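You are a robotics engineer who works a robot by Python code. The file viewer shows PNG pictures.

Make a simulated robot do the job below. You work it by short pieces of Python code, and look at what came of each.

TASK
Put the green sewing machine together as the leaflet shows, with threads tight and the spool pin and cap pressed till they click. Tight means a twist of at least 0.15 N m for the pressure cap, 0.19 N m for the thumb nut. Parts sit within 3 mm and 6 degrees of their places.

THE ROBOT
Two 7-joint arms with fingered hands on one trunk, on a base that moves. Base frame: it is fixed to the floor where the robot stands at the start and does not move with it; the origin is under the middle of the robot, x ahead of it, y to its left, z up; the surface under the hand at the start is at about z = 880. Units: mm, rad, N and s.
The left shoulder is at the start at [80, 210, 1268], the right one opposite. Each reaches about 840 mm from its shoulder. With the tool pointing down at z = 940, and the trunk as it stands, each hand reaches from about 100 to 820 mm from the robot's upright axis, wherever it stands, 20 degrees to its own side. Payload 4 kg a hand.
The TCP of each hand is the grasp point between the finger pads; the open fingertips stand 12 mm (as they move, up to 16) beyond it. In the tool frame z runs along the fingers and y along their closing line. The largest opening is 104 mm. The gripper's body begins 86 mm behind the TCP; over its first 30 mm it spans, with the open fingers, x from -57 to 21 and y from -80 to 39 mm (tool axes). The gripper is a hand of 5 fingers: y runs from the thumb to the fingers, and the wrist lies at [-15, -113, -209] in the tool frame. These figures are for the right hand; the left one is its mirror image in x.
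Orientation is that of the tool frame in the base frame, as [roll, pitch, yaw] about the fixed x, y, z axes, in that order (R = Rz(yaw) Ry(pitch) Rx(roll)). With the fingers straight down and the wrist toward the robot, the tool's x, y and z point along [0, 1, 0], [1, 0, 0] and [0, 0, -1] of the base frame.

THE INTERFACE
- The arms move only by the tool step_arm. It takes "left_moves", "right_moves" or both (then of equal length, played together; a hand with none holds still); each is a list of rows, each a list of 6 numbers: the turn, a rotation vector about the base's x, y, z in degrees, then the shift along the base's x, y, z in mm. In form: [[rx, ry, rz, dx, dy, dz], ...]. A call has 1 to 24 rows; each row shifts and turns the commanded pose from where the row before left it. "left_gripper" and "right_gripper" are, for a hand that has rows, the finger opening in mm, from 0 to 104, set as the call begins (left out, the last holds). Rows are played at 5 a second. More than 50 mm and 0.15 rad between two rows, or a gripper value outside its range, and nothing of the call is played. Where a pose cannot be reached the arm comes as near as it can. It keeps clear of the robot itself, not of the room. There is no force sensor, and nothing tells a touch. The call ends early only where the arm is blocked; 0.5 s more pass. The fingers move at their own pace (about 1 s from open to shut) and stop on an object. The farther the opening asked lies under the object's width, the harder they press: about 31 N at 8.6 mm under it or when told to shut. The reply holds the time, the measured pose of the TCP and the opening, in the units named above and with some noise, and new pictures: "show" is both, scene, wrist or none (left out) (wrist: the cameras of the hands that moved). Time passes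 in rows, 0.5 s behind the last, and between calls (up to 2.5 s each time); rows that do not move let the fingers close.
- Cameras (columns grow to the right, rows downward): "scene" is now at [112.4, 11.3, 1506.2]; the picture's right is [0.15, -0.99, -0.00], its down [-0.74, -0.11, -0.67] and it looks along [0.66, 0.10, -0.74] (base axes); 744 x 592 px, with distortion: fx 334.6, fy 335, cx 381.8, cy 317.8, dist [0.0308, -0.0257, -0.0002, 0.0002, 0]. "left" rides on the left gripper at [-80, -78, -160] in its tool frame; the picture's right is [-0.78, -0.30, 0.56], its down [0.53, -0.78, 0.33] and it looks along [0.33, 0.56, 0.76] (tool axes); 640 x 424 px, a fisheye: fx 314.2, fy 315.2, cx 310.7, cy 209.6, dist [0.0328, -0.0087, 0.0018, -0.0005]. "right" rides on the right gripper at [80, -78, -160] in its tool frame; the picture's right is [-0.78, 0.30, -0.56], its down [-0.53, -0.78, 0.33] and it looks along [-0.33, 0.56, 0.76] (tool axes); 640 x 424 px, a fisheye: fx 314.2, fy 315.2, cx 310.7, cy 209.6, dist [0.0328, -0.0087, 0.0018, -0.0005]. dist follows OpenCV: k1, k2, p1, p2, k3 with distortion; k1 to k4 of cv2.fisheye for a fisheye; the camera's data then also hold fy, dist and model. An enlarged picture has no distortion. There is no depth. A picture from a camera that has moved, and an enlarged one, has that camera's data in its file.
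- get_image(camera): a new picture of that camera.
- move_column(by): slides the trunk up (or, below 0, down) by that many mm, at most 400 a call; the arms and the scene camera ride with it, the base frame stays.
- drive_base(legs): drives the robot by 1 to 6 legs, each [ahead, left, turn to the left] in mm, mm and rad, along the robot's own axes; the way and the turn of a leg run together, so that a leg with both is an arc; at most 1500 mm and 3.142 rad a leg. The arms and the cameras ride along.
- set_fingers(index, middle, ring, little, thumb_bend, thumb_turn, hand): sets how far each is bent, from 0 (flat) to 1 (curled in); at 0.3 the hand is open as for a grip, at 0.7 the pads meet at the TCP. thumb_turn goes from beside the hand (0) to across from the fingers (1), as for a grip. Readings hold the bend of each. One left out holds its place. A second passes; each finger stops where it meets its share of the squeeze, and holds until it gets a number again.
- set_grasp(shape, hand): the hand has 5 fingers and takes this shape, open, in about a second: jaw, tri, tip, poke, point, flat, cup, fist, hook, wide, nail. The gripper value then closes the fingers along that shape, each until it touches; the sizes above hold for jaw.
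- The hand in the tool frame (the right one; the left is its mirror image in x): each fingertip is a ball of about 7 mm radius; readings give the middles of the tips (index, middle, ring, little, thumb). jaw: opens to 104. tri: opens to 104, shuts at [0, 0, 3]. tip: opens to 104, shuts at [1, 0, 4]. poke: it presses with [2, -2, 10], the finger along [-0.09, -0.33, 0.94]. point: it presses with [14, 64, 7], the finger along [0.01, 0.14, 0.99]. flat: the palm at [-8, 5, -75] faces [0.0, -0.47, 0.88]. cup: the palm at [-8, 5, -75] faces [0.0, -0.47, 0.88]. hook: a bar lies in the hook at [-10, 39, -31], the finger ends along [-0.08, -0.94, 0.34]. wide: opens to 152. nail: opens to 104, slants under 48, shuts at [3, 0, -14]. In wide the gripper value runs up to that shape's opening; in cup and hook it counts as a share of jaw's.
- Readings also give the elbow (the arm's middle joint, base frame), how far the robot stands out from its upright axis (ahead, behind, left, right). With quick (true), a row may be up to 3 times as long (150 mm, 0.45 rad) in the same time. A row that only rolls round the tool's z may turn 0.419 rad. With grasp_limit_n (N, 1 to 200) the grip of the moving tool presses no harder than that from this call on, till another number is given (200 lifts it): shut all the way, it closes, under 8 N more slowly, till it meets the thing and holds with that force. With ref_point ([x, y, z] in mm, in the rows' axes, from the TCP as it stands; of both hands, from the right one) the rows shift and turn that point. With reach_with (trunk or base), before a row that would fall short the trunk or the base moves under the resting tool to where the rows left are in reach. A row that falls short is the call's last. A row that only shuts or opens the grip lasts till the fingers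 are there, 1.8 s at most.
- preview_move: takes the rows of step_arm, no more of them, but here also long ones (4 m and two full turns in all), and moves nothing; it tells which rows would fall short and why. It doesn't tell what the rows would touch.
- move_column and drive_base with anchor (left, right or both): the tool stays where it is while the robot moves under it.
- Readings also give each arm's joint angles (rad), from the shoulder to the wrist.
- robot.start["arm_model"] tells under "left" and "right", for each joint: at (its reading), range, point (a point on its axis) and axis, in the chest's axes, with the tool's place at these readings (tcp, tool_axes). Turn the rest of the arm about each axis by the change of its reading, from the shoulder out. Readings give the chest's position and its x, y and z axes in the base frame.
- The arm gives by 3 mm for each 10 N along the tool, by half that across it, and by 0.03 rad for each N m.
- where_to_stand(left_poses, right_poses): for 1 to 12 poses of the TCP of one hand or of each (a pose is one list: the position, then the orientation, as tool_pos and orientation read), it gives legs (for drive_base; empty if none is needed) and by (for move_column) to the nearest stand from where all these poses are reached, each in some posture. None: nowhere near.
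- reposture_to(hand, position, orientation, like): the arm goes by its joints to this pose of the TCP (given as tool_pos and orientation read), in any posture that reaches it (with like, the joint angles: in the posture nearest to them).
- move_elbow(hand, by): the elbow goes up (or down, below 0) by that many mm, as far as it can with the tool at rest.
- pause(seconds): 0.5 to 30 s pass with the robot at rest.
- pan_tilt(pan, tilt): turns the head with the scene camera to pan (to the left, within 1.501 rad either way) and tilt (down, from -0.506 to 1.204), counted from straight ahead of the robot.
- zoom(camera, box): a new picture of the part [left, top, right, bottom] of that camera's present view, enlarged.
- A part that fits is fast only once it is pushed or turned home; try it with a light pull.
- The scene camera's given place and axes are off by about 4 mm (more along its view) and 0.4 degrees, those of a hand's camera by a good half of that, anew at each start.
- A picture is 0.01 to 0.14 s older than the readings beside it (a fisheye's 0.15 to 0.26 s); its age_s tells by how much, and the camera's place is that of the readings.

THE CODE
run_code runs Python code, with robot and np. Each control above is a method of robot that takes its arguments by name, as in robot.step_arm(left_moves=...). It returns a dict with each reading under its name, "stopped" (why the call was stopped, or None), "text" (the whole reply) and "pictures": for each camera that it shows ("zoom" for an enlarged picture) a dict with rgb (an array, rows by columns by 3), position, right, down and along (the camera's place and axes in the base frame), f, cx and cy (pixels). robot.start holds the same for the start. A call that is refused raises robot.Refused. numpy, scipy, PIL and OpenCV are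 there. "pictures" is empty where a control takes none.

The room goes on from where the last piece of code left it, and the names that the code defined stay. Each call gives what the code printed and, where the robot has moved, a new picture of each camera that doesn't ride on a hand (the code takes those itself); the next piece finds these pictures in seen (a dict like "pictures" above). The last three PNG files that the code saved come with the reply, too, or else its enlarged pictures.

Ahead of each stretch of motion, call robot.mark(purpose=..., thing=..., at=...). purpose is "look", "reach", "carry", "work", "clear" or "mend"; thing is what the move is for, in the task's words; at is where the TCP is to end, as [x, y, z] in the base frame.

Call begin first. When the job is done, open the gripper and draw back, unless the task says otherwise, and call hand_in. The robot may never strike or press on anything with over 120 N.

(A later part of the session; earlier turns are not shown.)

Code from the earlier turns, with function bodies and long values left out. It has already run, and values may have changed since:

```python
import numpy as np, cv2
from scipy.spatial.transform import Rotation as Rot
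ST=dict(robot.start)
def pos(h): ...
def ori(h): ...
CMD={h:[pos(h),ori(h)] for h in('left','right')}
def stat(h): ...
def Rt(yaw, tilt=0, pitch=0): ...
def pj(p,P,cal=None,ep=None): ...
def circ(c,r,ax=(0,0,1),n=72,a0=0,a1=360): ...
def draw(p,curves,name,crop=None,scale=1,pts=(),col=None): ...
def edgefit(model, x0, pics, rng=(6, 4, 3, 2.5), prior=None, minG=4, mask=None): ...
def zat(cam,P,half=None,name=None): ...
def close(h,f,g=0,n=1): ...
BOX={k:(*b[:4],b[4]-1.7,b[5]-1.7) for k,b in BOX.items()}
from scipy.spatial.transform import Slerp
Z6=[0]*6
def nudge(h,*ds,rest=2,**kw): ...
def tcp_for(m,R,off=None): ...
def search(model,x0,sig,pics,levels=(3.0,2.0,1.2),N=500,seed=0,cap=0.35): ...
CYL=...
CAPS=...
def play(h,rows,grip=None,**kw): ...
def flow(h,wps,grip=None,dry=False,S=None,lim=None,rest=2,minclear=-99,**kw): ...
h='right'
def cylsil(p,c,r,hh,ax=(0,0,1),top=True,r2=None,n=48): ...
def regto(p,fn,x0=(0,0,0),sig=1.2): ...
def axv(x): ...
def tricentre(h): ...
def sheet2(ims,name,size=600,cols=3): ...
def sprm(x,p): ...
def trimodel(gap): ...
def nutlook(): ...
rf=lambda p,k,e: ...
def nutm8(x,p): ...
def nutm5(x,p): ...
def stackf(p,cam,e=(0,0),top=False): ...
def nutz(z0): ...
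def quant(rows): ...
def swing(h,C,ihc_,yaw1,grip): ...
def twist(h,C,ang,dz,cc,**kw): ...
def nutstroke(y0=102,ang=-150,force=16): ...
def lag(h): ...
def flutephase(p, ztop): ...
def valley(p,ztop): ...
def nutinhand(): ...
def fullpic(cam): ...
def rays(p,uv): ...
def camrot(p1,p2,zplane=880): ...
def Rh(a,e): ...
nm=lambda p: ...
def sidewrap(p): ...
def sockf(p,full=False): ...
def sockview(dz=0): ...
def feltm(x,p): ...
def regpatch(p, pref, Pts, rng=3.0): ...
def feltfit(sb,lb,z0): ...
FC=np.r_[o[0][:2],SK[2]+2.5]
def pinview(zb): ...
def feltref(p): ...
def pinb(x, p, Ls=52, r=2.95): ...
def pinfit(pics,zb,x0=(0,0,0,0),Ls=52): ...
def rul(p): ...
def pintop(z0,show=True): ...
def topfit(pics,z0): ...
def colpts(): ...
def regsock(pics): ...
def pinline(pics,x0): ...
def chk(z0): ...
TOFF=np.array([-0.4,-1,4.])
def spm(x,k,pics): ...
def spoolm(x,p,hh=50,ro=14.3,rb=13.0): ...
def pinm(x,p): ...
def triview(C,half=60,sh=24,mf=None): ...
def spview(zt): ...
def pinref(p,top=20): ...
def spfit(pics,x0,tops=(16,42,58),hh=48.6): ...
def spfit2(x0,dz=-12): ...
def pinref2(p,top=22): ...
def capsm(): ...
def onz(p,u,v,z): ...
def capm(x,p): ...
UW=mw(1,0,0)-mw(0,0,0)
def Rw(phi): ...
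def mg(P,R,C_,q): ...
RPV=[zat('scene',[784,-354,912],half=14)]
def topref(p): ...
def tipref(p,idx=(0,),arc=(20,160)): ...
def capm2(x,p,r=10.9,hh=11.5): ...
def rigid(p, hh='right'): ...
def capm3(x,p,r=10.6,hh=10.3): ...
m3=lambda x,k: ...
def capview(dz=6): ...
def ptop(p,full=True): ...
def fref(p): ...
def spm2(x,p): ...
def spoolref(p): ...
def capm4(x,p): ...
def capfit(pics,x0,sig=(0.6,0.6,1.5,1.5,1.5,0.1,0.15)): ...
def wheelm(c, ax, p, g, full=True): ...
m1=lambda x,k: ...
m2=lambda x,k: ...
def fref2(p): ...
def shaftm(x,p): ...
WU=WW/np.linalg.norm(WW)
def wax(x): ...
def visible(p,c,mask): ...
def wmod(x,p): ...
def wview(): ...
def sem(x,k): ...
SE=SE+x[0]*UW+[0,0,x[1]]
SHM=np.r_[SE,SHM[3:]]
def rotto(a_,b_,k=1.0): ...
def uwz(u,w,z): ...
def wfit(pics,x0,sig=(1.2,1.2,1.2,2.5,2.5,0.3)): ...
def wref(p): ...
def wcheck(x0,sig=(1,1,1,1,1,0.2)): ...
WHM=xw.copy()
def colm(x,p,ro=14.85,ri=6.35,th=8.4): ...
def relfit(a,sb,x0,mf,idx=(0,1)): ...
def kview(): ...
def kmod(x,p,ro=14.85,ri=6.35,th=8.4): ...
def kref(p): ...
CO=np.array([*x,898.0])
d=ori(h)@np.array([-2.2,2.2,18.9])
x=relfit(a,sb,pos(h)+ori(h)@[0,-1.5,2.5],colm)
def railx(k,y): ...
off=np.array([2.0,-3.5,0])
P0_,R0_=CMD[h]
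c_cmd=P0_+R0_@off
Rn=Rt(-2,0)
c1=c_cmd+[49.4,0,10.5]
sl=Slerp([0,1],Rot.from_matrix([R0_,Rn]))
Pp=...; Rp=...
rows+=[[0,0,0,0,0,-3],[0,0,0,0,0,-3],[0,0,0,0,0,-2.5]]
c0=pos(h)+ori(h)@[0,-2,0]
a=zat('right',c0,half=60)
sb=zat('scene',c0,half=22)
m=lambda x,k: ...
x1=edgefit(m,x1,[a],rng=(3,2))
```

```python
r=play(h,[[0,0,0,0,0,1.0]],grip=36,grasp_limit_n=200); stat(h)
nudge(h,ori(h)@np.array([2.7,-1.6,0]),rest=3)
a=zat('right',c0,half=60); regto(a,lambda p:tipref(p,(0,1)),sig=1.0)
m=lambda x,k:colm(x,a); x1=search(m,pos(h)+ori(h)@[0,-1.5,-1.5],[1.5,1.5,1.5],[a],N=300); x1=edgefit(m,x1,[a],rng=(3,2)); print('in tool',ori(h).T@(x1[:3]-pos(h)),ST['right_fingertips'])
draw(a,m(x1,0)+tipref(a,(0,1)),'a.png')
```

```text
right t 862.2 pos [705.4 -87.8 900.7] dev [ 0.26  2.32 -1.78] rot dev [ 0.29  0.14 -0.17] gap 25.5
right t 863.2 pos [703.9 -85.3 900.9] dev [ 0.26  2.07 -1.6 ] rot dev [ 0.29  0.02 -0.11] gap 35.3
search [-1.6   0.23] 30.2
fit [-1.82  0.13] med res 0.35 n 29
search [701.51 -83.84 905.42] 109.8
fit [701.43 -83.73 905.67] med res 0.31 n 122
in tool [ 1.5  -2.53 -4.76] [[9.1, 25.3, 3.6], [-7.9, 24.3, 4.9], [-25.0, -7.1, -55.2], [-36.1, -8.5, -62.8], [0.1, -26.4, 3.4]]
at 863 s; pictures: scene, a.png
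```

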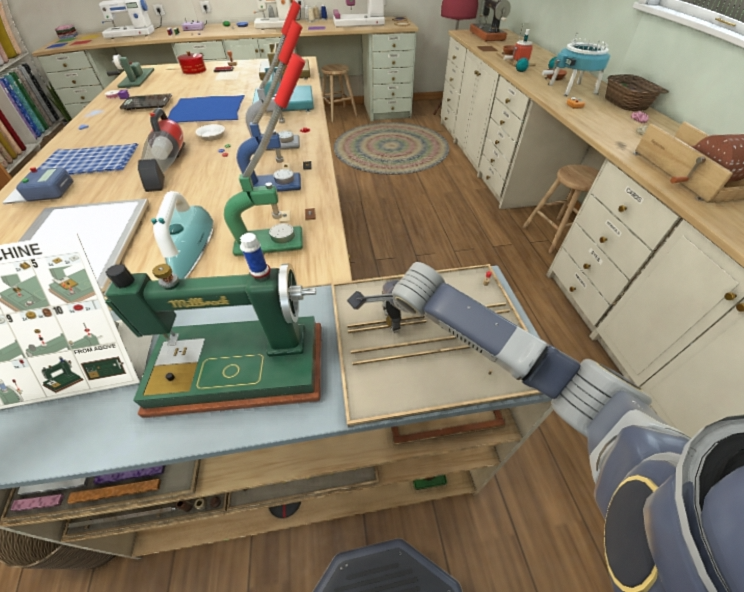

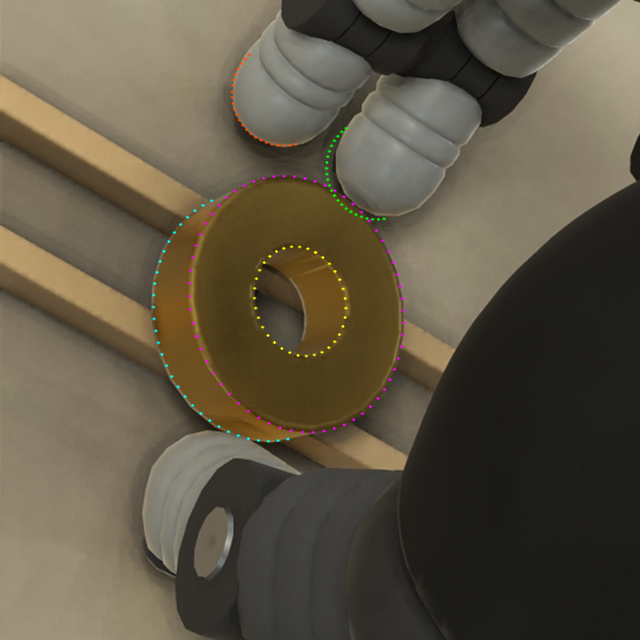

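```python
close(h,9,n=3); print(tricentre(h),ST['right_fingertips'])
robot.mark(purpose='carry',thing='brass collar',at=[657,85,1076])
nudge(h,(0,0,4),(0,0,8),(0,0,8),rest=3); print(tricentre(h),ST['right_fingertips'])
c0=pos(h)+ori(h)@[0,-1,-2]
a=zat('right',c0,half=60); sb=zat('scene',c0,half=22)
regto(a,lambda p:tipref(p,(0,))*2,sig=1.0)
m=lambda x,k:colm(x,a); x1=search(m,[*c0,0,0],[1.5,1.5,1.5,2,2],[a],N=400); x1=edgefit(m,x1,[a],rng=(3,2)); print('in tool',ori(h).T@(x1[:3]-pos(h)),ori(h).T@axv(x1[3:5]))
sheet2([draw(a,m(x1,0)+tipref(a,(0,1)),None),draw(sb,[],None)],'a.png',size=750)
```

```text
right t 864.7 pos [703.9 -85.3 900.8] dev [ 0.26  2.07 -1.7 ] rot dev [ 0.29  0.02 -0.11] gap 22.0
tips [9.1, 17.7, 4.1] [-0.2, -19.6, 3.8] mid [703.11 -80.8  896.87]
(array([ 1.09, -0.11]), np.float64(19.530126475099387)) [[9.1, 17.7, 4.1], [-8.5, 16.9, 2.7], [-25.4, -6.6, -60.5], [-35.9, -7.6, -66.8], [-0.2, -19.6, 3.8]]
right t 866.1 pos [702.8 -84.8 921.9] dev [-0.84  2.57 -0.6 ] rot dev [ 0.29  0.08 -0.05] gap 22.2
(array([ 1.09, -0.11]), np.float64(19.530126475099387)) [[9.1, 17.7, 4.1], [-8.5, 16.9, 2.7], [-24.7, -4.7, -66.0], [-37.6, -5.8, -71.2], [-0.2, -19.6, 3.8]]
search [-1.61  0.61] 23.0
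fit [-1.69  0.61] med res 0.25 n 28
search [702.89 -83.83 925.01  -1.12   2.54] 103.5
fit [702.18 -83.01 926.75   0.82   1.17] med res 0.32 n 120
in tool [ 1.79 -0.7  -4.84] [ 0.03  0.01 -1.  ]
at 866 s; pictures: scene, a.png
```

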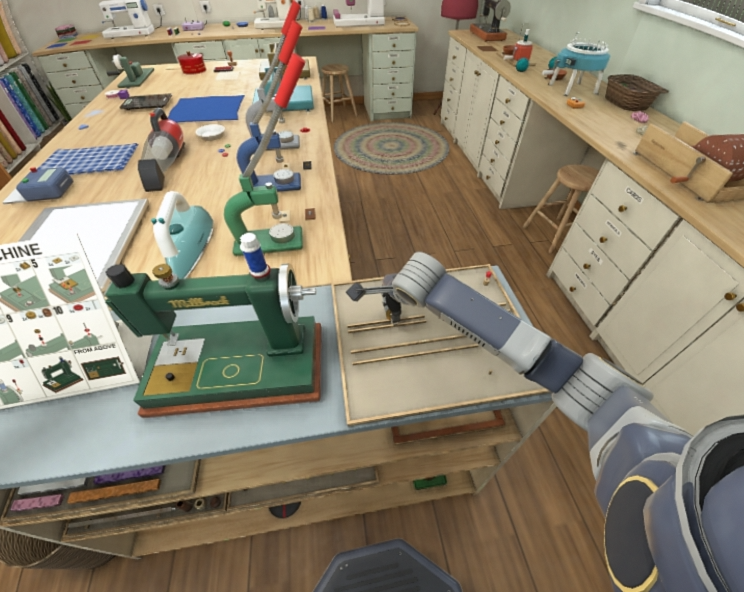

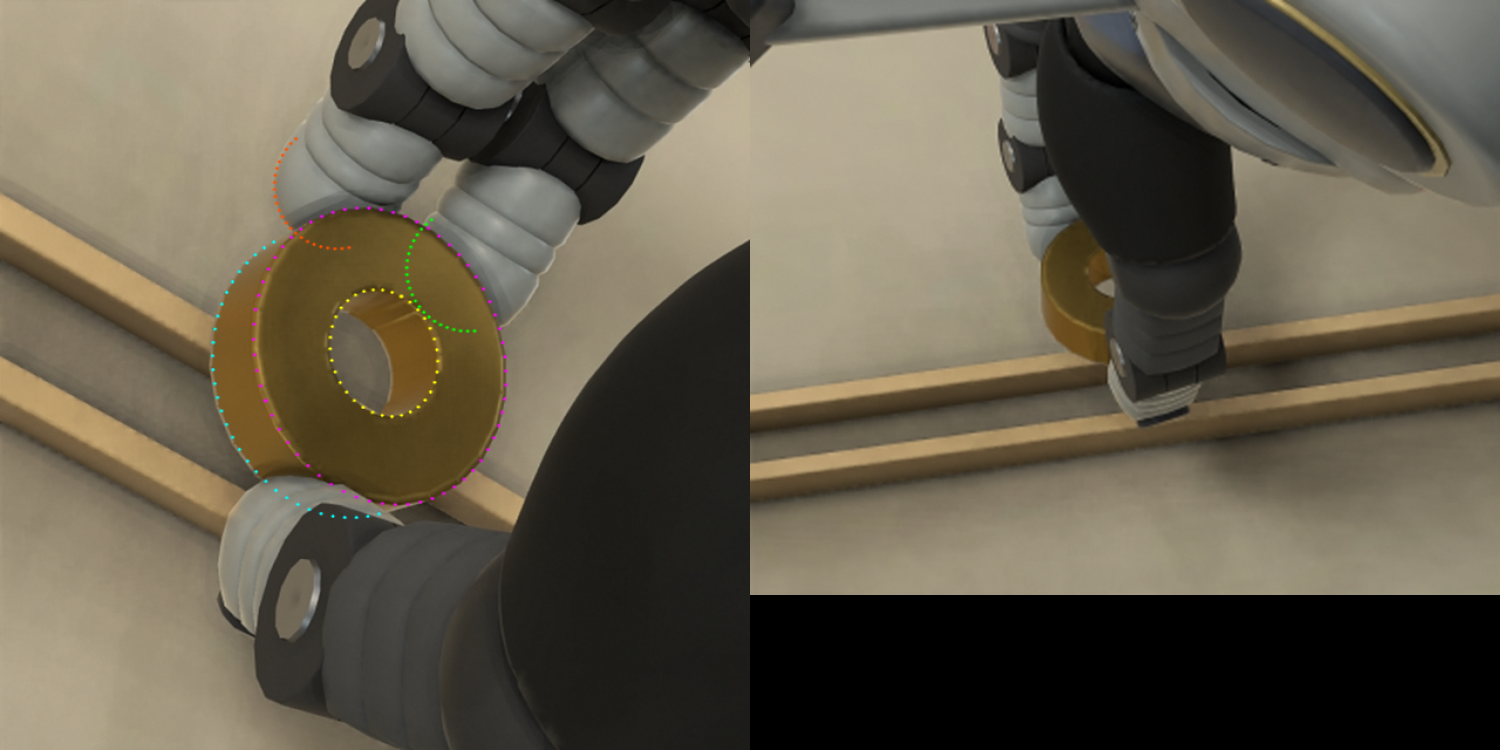

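```python
IHK=np.array([0.8,-0.3,6.0]); RK=Rw(55)
Pt=SE-WU*7-RK@IHK-[0.3,2.3,-1.6]
sl=Slerp([0,1],Rot.from_matrix([CMD[h][1],RK]))
wps=[(CMD[h][0]+[-8,5,55],sl(0.15).as_matrix()),(Pt-WU*45,RK),(Pt,RK)]
flow(h,wps,S=trimodel(22),rest=4,minclear=0,v=40,w=7); print(tricentre(h),ST['right_fingertips'])
pics=kview(); k0=np.r_[pos(h)+ori(h)@IHK,0,0]
LA=(130,235,110,255)
def kref(p):
    o=wmod(np.r_[WHM[:5],27.5],p)
    return o[:2]+feltref(p) if p['cam']=='left' else o[:3]+(shaftm(SHM,p)[3:] if p['cam']=='scene' else [])
sheet2([draw(p_,kmod(k0,p_)+kref(p_),None) for p_ in pics],'a.png',size=850,cols=2)
```

```text
rows 19 near {} | every row is in reach
right t 870.8 pos [ 652.3   55.2 1075.1] dev [-0.34  1.76 -1.93] rot dev [ 0.07  0.33 -0.21] gap 22.4
elbow [312.0, -235.9, 1002.1] [0.492, 0.55, -0.709, 1.658, 1.061, -1.223, 1.749]
(array([ 0.91, -0.07]), np.float64(19.56393037848715)) [[9.1, 17.7, 4.1], [-9.0, 16.8, 3.9], [-24.7, -4.7, -66.0], [-37.6, -5.8, -71.2], [-0.2, -19.6, 3.8]]
at 871 s; pictures: scene, a.png
```

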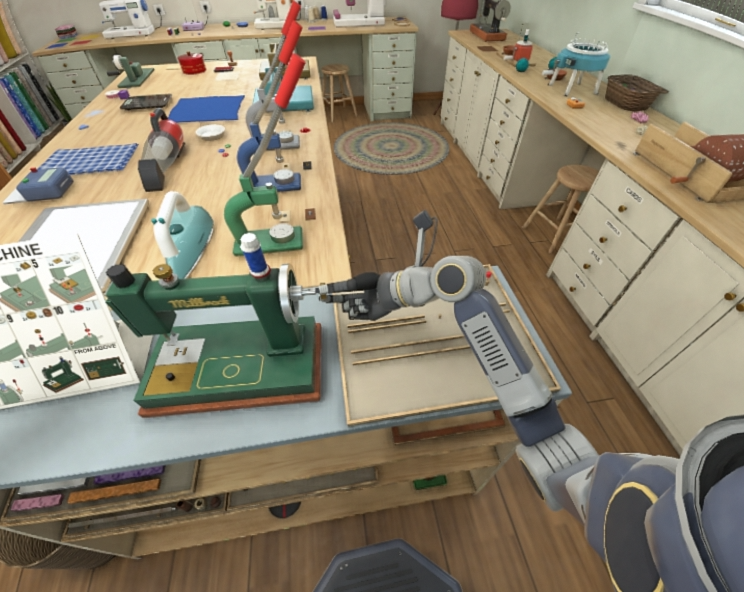

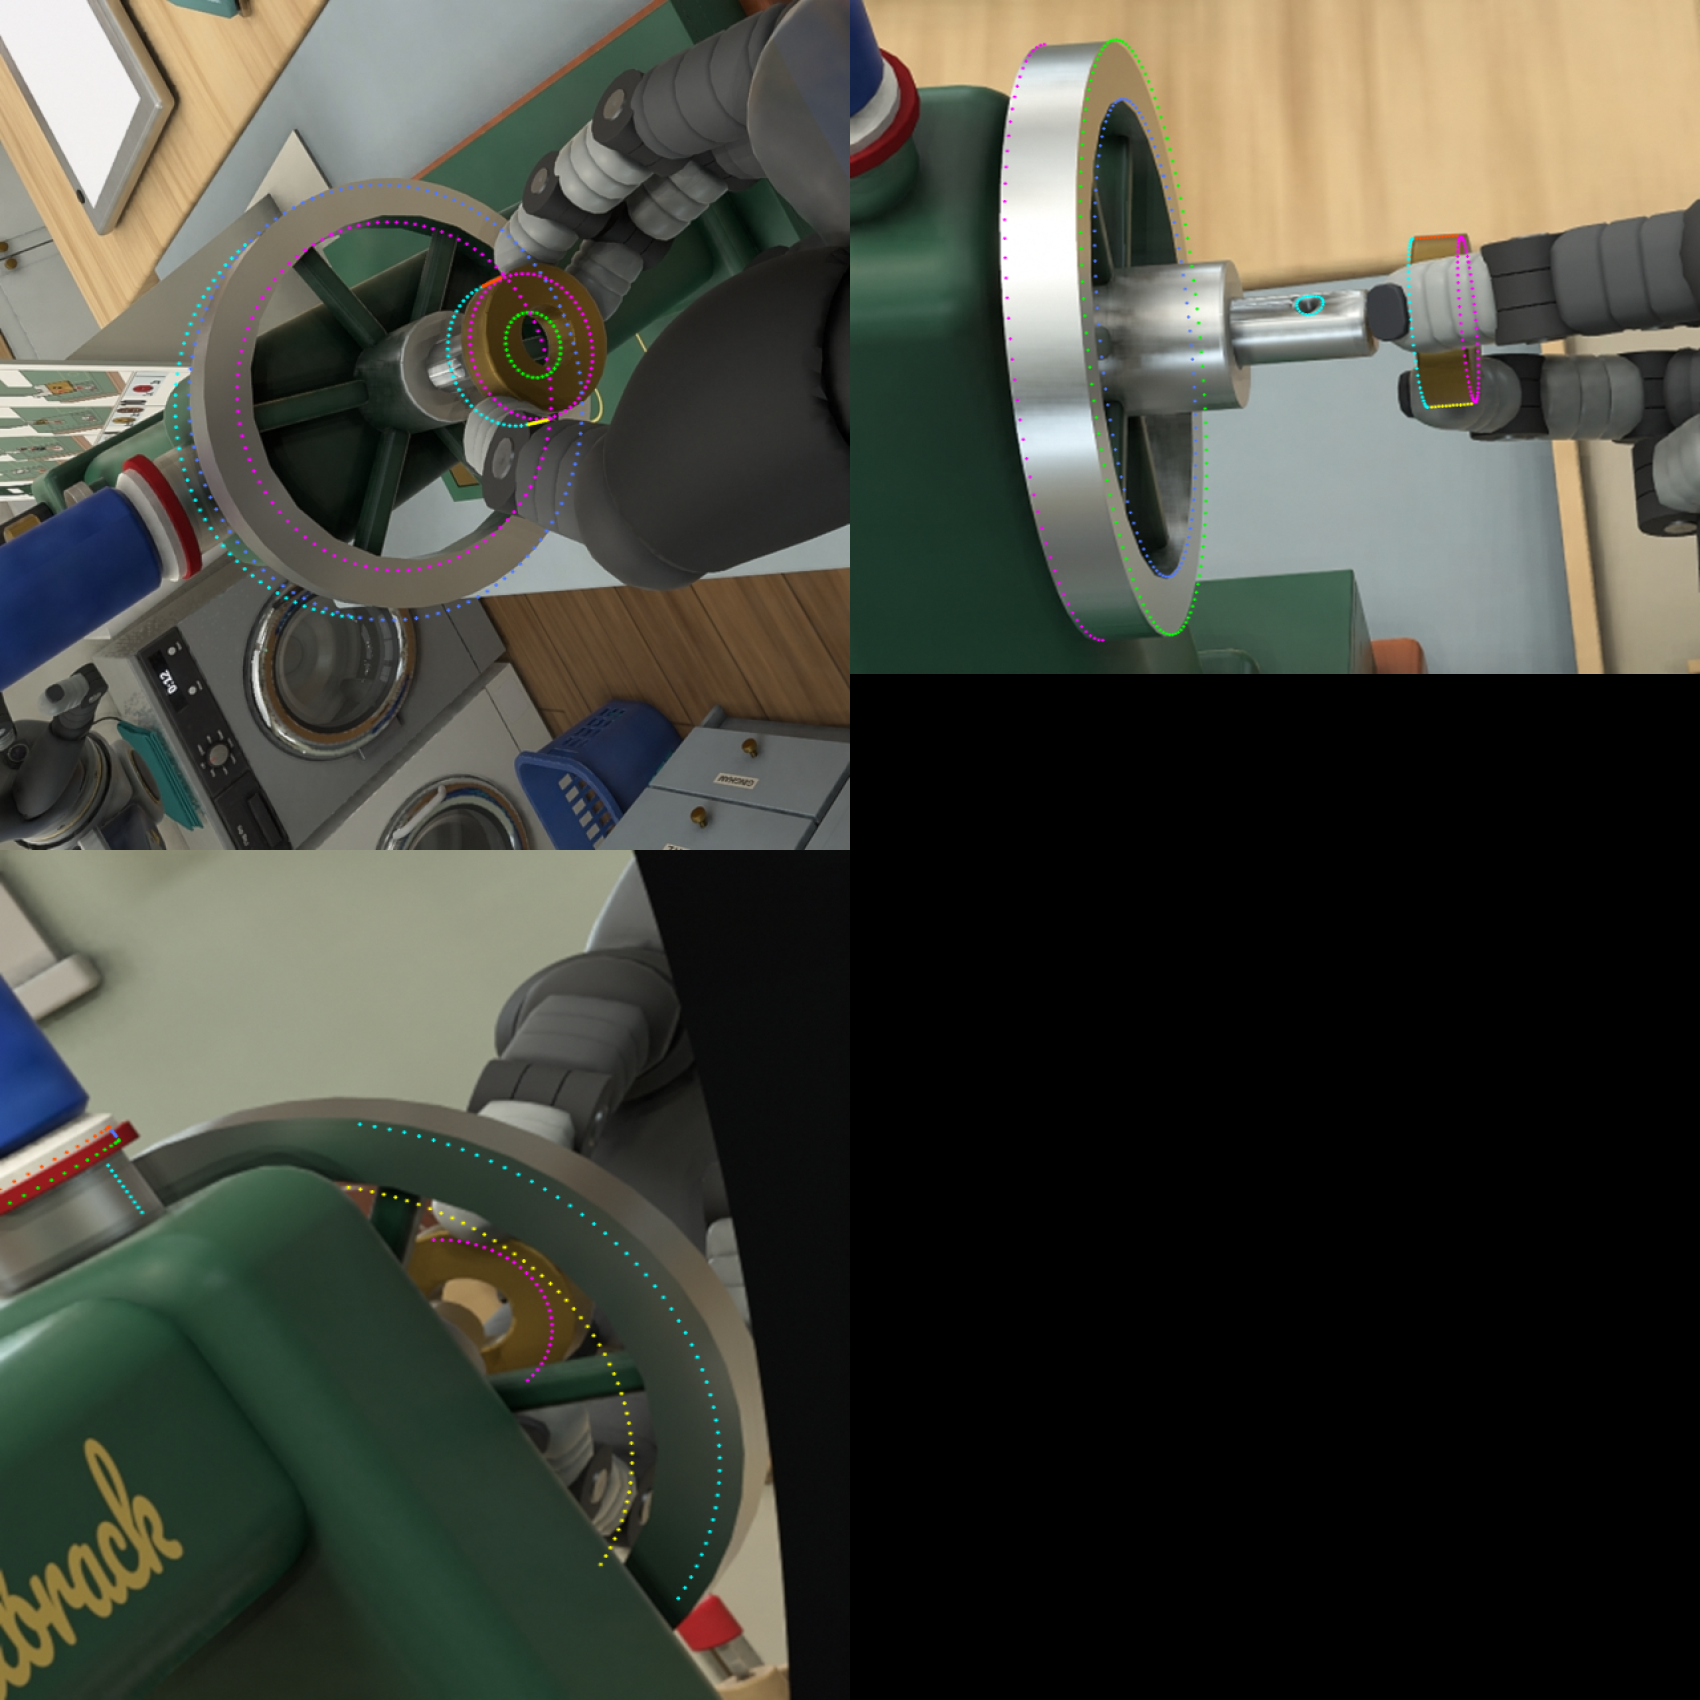

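```python
def shaftvis(p,n=20):
    s=shaftm(SHM,p)
    if p['cam']=='left': return [circ(SE+WU*0.6,5.9,-WU,n=30,a0=105,a1=235)]
    if p['cam']=='scene': return [s[0][2:n],s[1][2:n],s[3]]
    return [s[0][10:n],s[1][10:n]]
def mref(p):
    if p['cam']=='scene': return shaftvis(p)*2+[cylsil(p,FC,16,2.5,top=False)[0],cylsil(p,FC,16,2.5,top=False)[1]]
    return wref(p)+shaftvis(p)
for p_,s_ in zip(pics,(2.5,0.4,1.5)): regto(p_,mref,sig=s_)
m=lambda x,k:wmod(np.r_[x[:5],27.5],pics[k])[:(2 if k==2 else 9)]; xw2=search(m,WHM[:5],[0.5,0.7,0.5,0.7,0.7],pics,N=300); xw2=edgefit(m,xw2,pics,rng=(3,2)); d=xw2[:3]-SE; print('wheel',d@UW,d@WU,d[2],xw2[3:])
WHM=xw2.copy()
def kref(p):
    o=wmod(np.r_[WHM[:5],27.5],p)
    return (o[:2] if p['cam']=='left' else o[:3])+shaftvis(p)*2
def kmod(x,p,ro=14.85,ri=6.35,th=8.3):
    ax=wax(x[3:5]); ci=np.array(x[:3]); c=ci+ax*th
    if p['cam']=='left': return [circ(ci,ro,ax,n=30,a0=125,a1=235),circ(ci,ri+0.1,ax,n=20,a0=100,a1=215)]
    s=cylsil(p,c,ro,th,ax,n=64); o=[circ(c,ro-0.3,ax,n=64),s[1]]+[np.linspace(q[0],q[-1],12) for q in s[2:]]
    return o+([circ(c,ri+0.2,ax,n=36)] if p['cam']=='right' else [])
def kfit(pics,x0,sig=(1,1,1,2,2)):
    for p_,s_ in zip(pics,(2.5,0.4,1.5)): regto(p_,kref,sig=s_)
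    m=lambda x,k:kmod(x,pics[k]); x=search(m,x0,sig,pics,N=500); x=edgefit(m,x,pics,rng=(3,2))
    d=x[:3]-SE; print('bore - shaft end (u,w,z)',np.round([d@UW,d@WU,d[2]],2),'tilt (u,z)',x[3:5])
    out=[]
    for k,p_ in enumerate(pics):
        u,v=pj(p_,SE[None]+WU*5)[0]; r_=(130,150,110)[k]; out.append(draw(p_,m(x,k)+kref(p_),None,crop=(u-r_,v-r_,u+r_,v+r_),scale=320/r_))
    sheet2(out,'a.png',size=640); return x
xk=kfit(pics,k0)
```

```text
search [-0.38 -3.11] 101.8
fit [-0.24 -3.23] med res 0.43 n 115
search [0.24 0.12] 101.2
fit [0.45 0.14] med res 0.31 n 112
search [-2.58 -0.81] 88.1
fit [-2.68 -0.87] med res 0.39 n 86
search [ 660.15  120.18 1075.62   -0.11   -0.02] 578.6
fit [ 660.16  120.23 1075.54   -0.21    0.11] med res 0.24 n 640
wheel 0.3341927139565399 51.883645077095956 -0.5923585266098144 [-0.21  0.11]
search [-0.29 -3.14] 199.3
fit [-0.28 -3.28] med res 0.27 n 240
search [ 0.59 -0.17] 321.1
fit [0.46 0.07] med res 0.22 n 353
search [-2.64 -0.64] 130.1
fit [-2.62 -0.75] med res 0.23 n 143
search [ 652.95   60.05 1076.26    0.31    0.19] 223.6
fit [ 653.08   60.07 1076.21    0.85    0.36] med res 0.54 n 269
bore - shaft end (u,w,z) [-0.78 -8.68  0.07] tilt (u,z) [0.85 0.36]
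at 871 s; pictures: a.png
```

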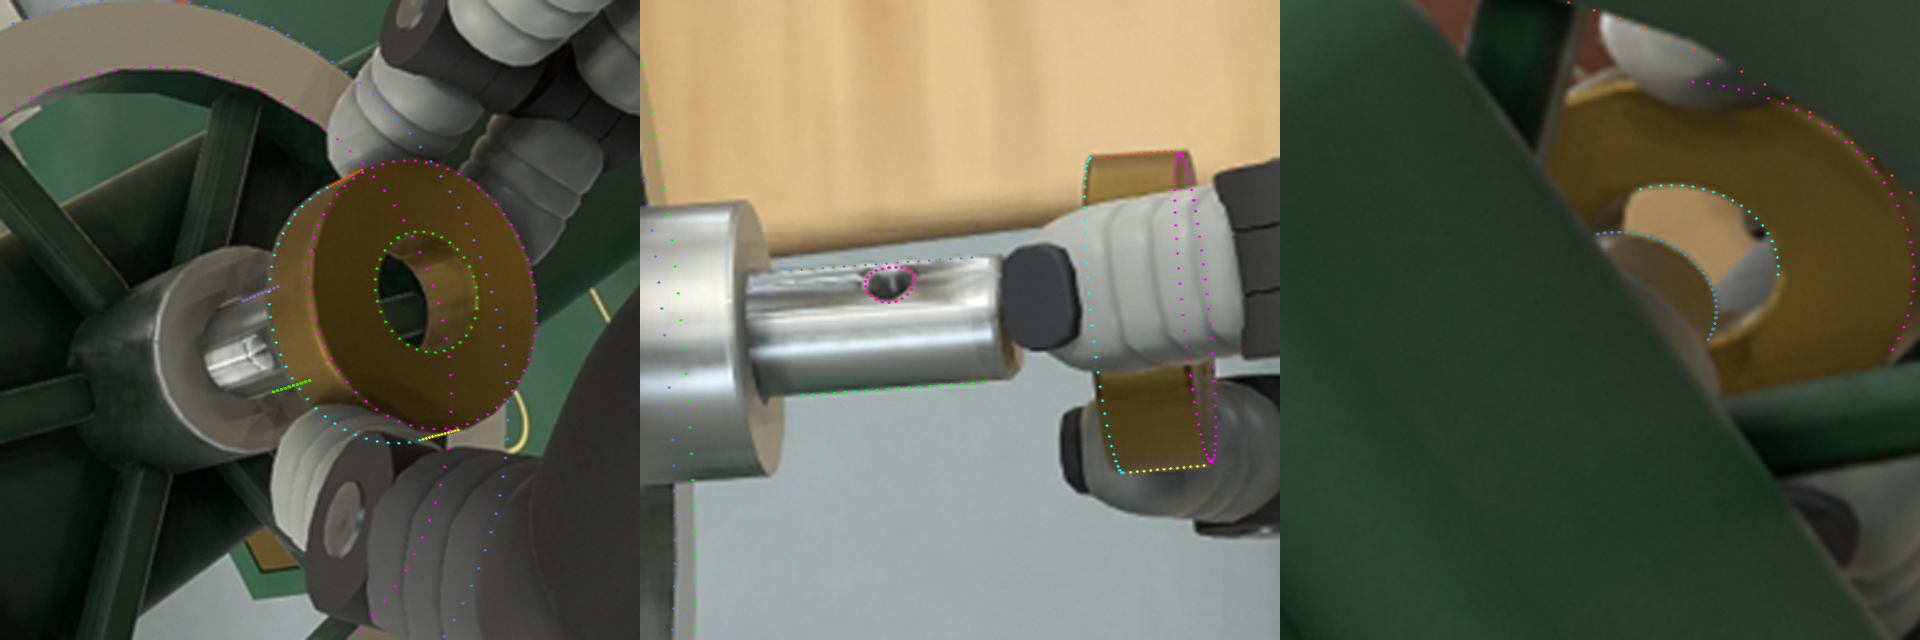

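```python
nudge(h,uwz(0.4,3.8,0),uwz(0.3,3.2,0),rest=4)
pics=kview(); xk=kfit(pics,[*(SE-WU*1.7),0.5,0.3])
```

```text
right t 872.1 pos [ 653.1   62.7 1073.5] dev [-0.93  2.36 -3.53] rot dev [ 0.07  0.33 -0.21] gap 22.4
search [ 0.52 -2.21] 198.3
fit [ 0.53 -2.15] med res 0.24 n 227
search [ 0.65 -0.09] 318.7
fit [0.52 0.14] med res 0.22 n 346
search [-2.6  -0.88] 139.4
fit [-2.53 -0.88] med res 0.21 n 147
search [ 654.4    66.22 1076.34    0.38   -0.07] 215.9
fit [ 654.36   65.88 1076.44    0.06   -0.95] med res 0.61 n 262
bore - shaft end (u,w,z) [-0.07 -2.77  0.3 ] tilt (u,z) [ 0.06 -0.95]
at 872 s; pictures: scene, a.png
```

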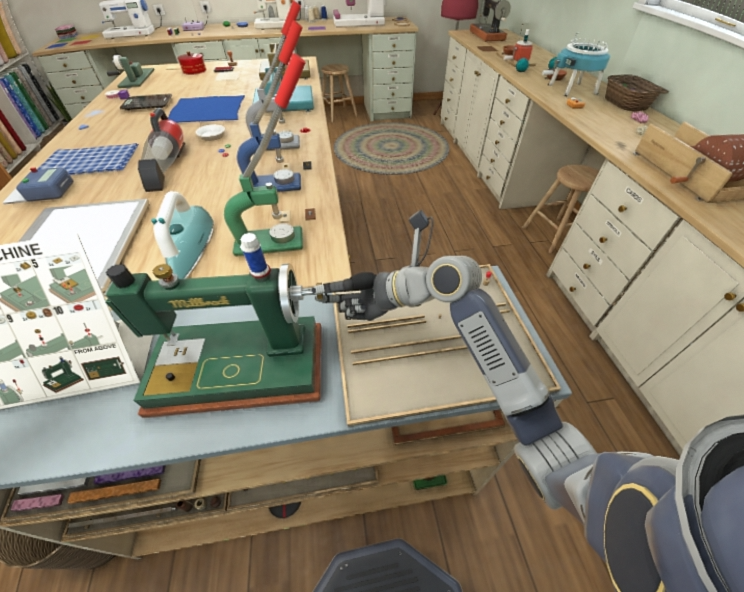

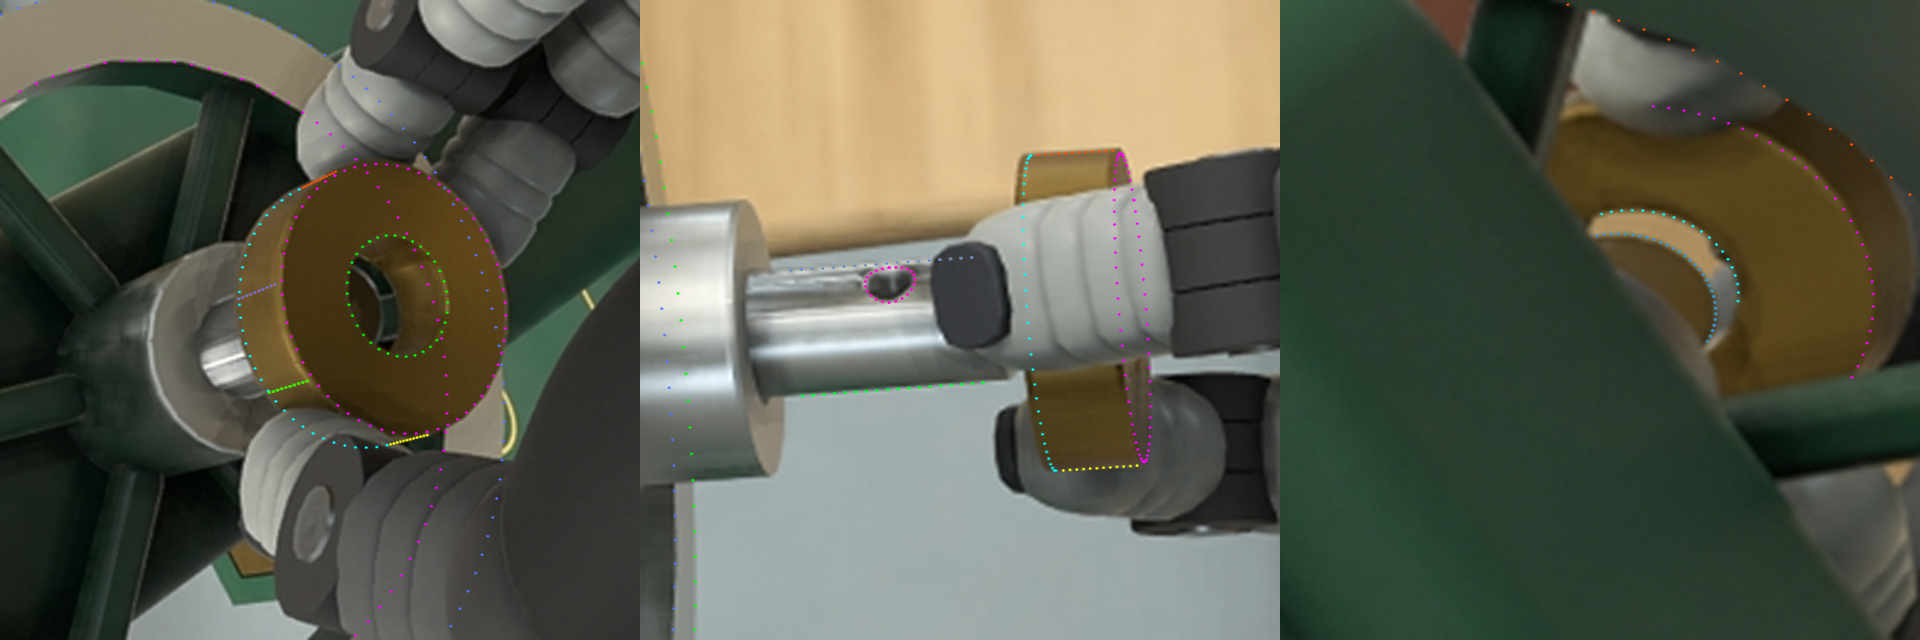

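```python
def kmod(x,p,ro=14.85,ri=6.35,th=9.0):
    ax=wax(x[3:5]); ci=np.array(x[:3]); c=ci+ax*th
    if p['cam']=='left': return [circ(ci,ro,ax,n=30,a0=135,a1=225)]
    s=cylsil(p,c,ro,th,ax,n=64); o=[circ(c,ro-0.3,ax,n=64),s[1]]+[np.linspace(q[0],q[-1],12) for q in s[2:]]
    return o+([circ(c,ri+0.2,ax,n=36)] if p['cam']=='right' else [])
nudge(h,uwz(0,2.2,-0.15),uwz(0,2.3,-0.1),rest=4)
pics=kview(); xk=kfit(pics,[*(SE+WU*1.2),0.3,0],sig=(0.6,1.2,0.6,2,2)); print(tricentre(h))
```

```text
right t 873.6 pos [ 655.4   66.6 1073.9] dev [ 0.93  1.78 -2.88] rot dev [ 0.07  0.33 -0.21] gap 22.4
search [ 2.52 -3.04] 203.8
fit [ 2.61 -3.03] med res 0.4 n 238
search [0.26 0.39] 287.5
fit [0.4  0.14] med res 0.21 n 313
search [-2.65 -0.96] 116.0
fit [-2.62 -0.84] med res 0.37 n 134
search [ 655.08   71.54 1076.06    1.67   -0.76] 208.7
fit [ 655.05   71.31 1076.29    0.44   -0.92] med res 0.54 n 260
bore - shaft end (u,w,z) [0.07 2.7  0.15] tilt (u,z) [ 0.44 -0.92]
(array([ 0.94, -0.58]), np.float64(20.021813197998476))
at 874 s; pictures: scene, a.png
```

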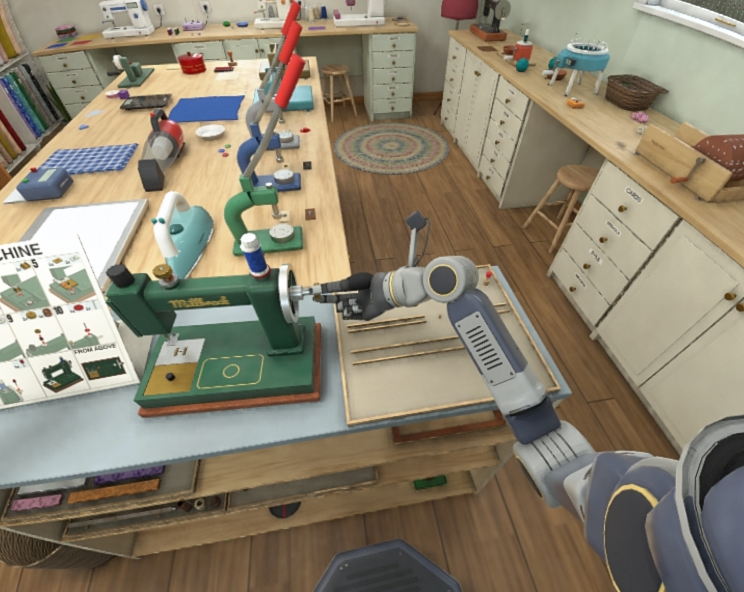

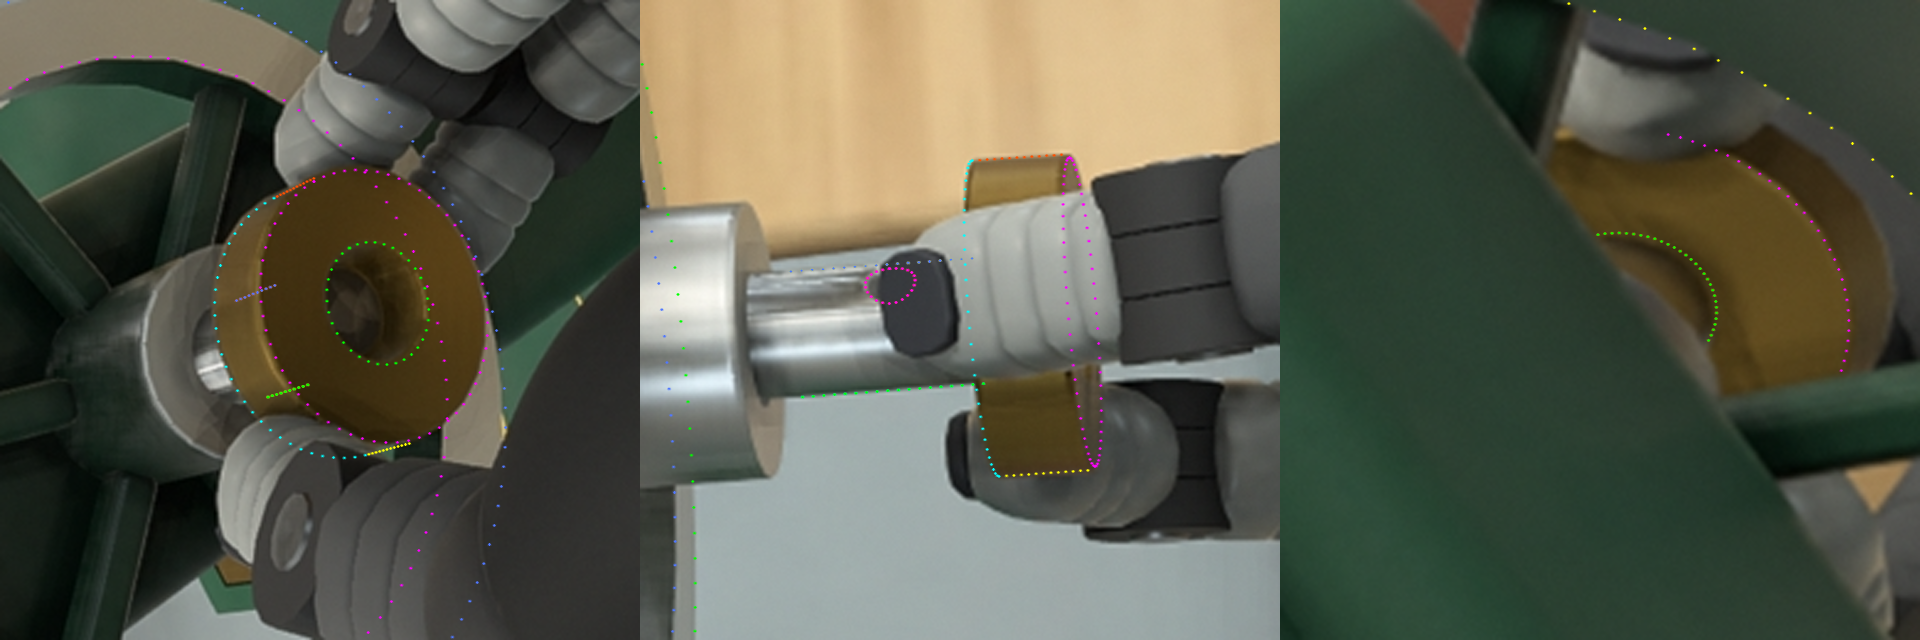

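```python
nudge(h,*[uwz(0,w_,0) for w_ in (4,6.5,6.5,3.5,2.0)],rest=4)
def kref(p):
    o=wmod(np.r_[WHM[:5],27.5],p)
    return (o[:2] if p['cam']=='left' else o[:3])
pics=kview(); xk=kfit(pics,[*(SE+WU*24),0.3,0],sig=(0.4,1.2,0.4,2,2)); print(tricentre(h))
```

```text
right t 875.5 pos [ 656.1   88.7 1074.4] dev [-0.6   1.49 -2.38] rot dev [ 0.07  0.33 -0.38] gap 21.7
search [ 0.89 -2.31] 184.3
fit [ 0.98 -2.24] med res 0.29 n 203
search [0.47 0.06] 237.1
fit [0.45 0.13] med res 0.23 n 249
search [-2.51 -0.44] 84.8
fit [-2.53 -0.54] med res 0.24 n 92
search [ 656.85   92.69 1076.2     0.15    0.99] 200.9
fit [ 656.9    92.46 1076.45   -0.27    0.37] med res 0.48 n 251
bore - shaft end (u,w,z) [-0.17 23.92  0.31] tilt (u,z) [-0.27  0.37]
(array([ 0.7 , -0.27]), np.float64(19.83392916135217))
at 876 s; pictures: scene, a.png
```

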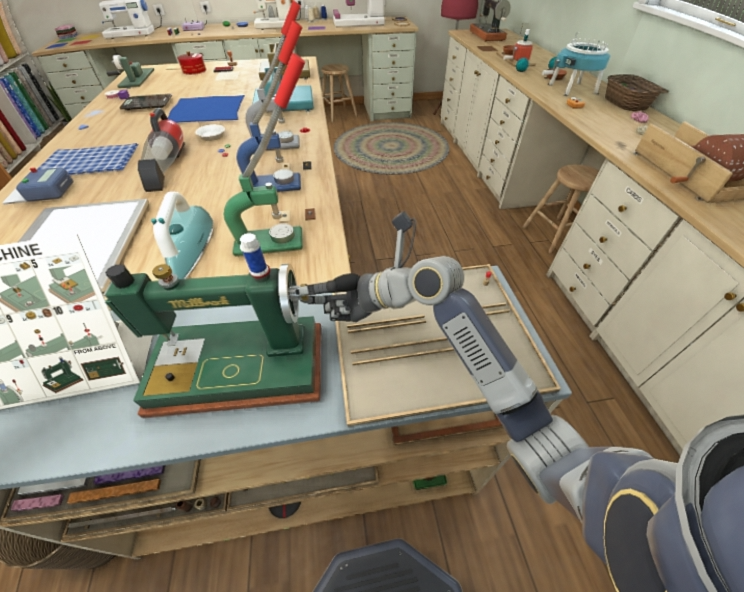

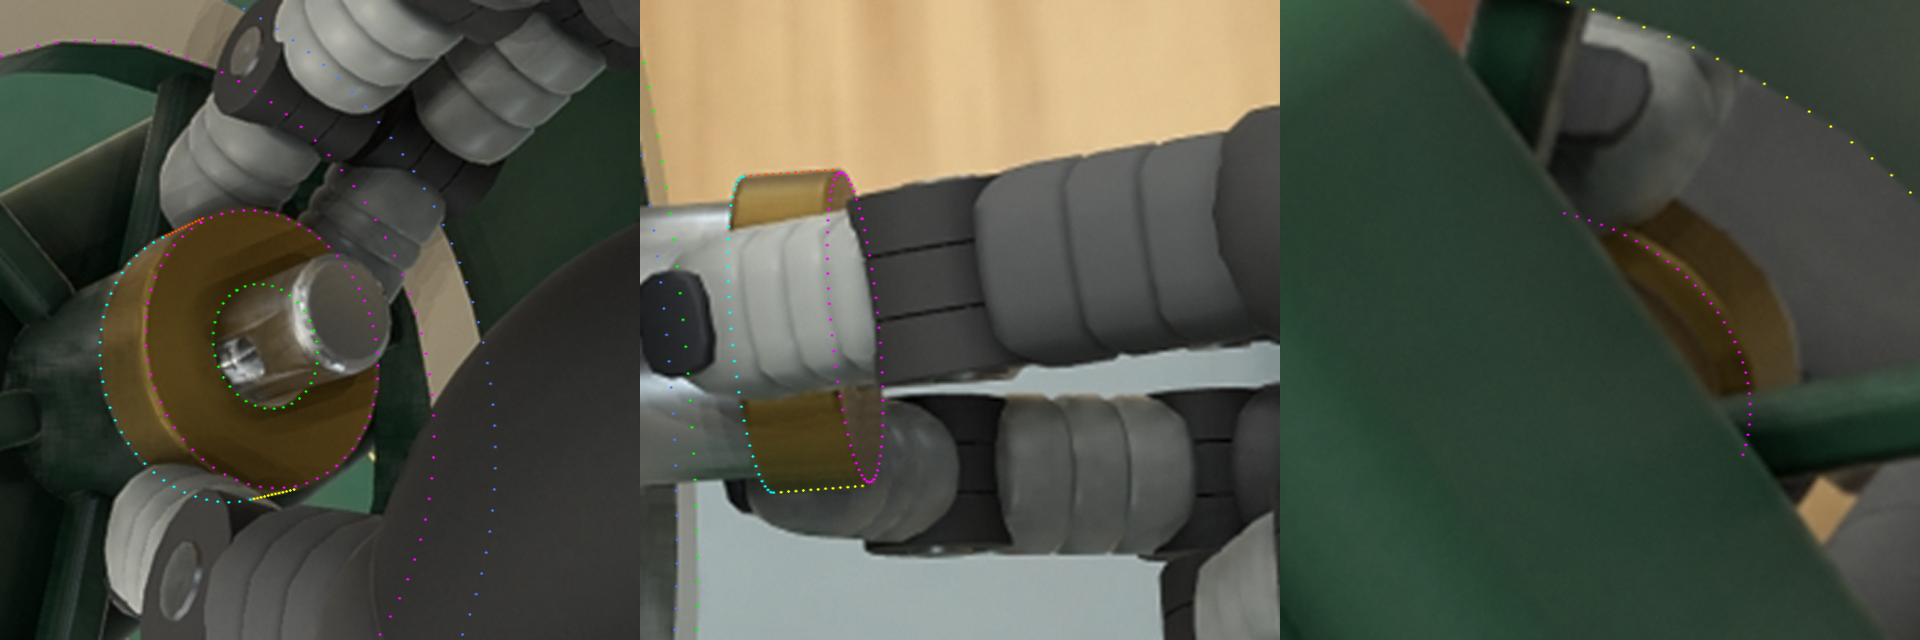

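```python
KM=xk.copy()
robot.mark(purpose='clear',thing='brass collar',at=[652,45,1076])
r=play(h,[[0,0,0,*uwz(0,-0.8,0)]],grip=42,grasp_limit_n=200); r=play(h,[Z6]); stat(h)
BOX['collarM']=(2.4-14.9,2.4+14.9,-277.3,-268.2,1061,1090.7)
RPN=np.array([784,-354.3,927.5]); R10=Rt(10,0); CYL['rpin']=(784,-354.3,8,928)
Pt=tcp_for(RPN+[0,0,17],R10,TOFF)-[-0.8,2,-1.8]
robot.mark(purpose='reach',thing='red pin',at=[784,-354,927])
sl=Slerp([0,1],Rot.from_matrix([CMD[h][1],R10]))
flow(h,[(CMD[h][0]-WU*60,None),(Pt+[-12,35,65],R10),(Pt,R10)],S=trimodel(42),rest=3,w=8.3,v=48,minclear=-1)
a=zat('right',RPN-[0,0,15],half=55); sb=zat('scene',RPN-[0,0,8],half=20); cv_=zat('scene',SE+WU*20,half=36)
sheet2([draw(p_,[],None) for p_ in (a,sb,RPV[0],cv_)],'a.png',size=750,cols=2)
```

```text
right t 877.4 pos [ 656.2   88.5 1074.4] dev [-0.42  2.09 -2.38] rot dev [ 0.08  0.39 -0.15] gap 41.6
rows 20 near {'hubM': (3.9, [8, 27, 4], 0), 'collarM': (1.3, [8, 27, 4], 0)} | every row is in reach
right t 882.1 pos [ 785.6 -355.   948.4] dev [-0.12  0.73 -1.9 ] rot dev [ 0.27  0.14 -0.42] gap 41.6
elbow [377.1, -350.5, 1123.8] [0.731, 1.126, -0.881, 0.723, 1.03, -1.03, -0.428]
at 882 s; pictures: scene, a.png
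```

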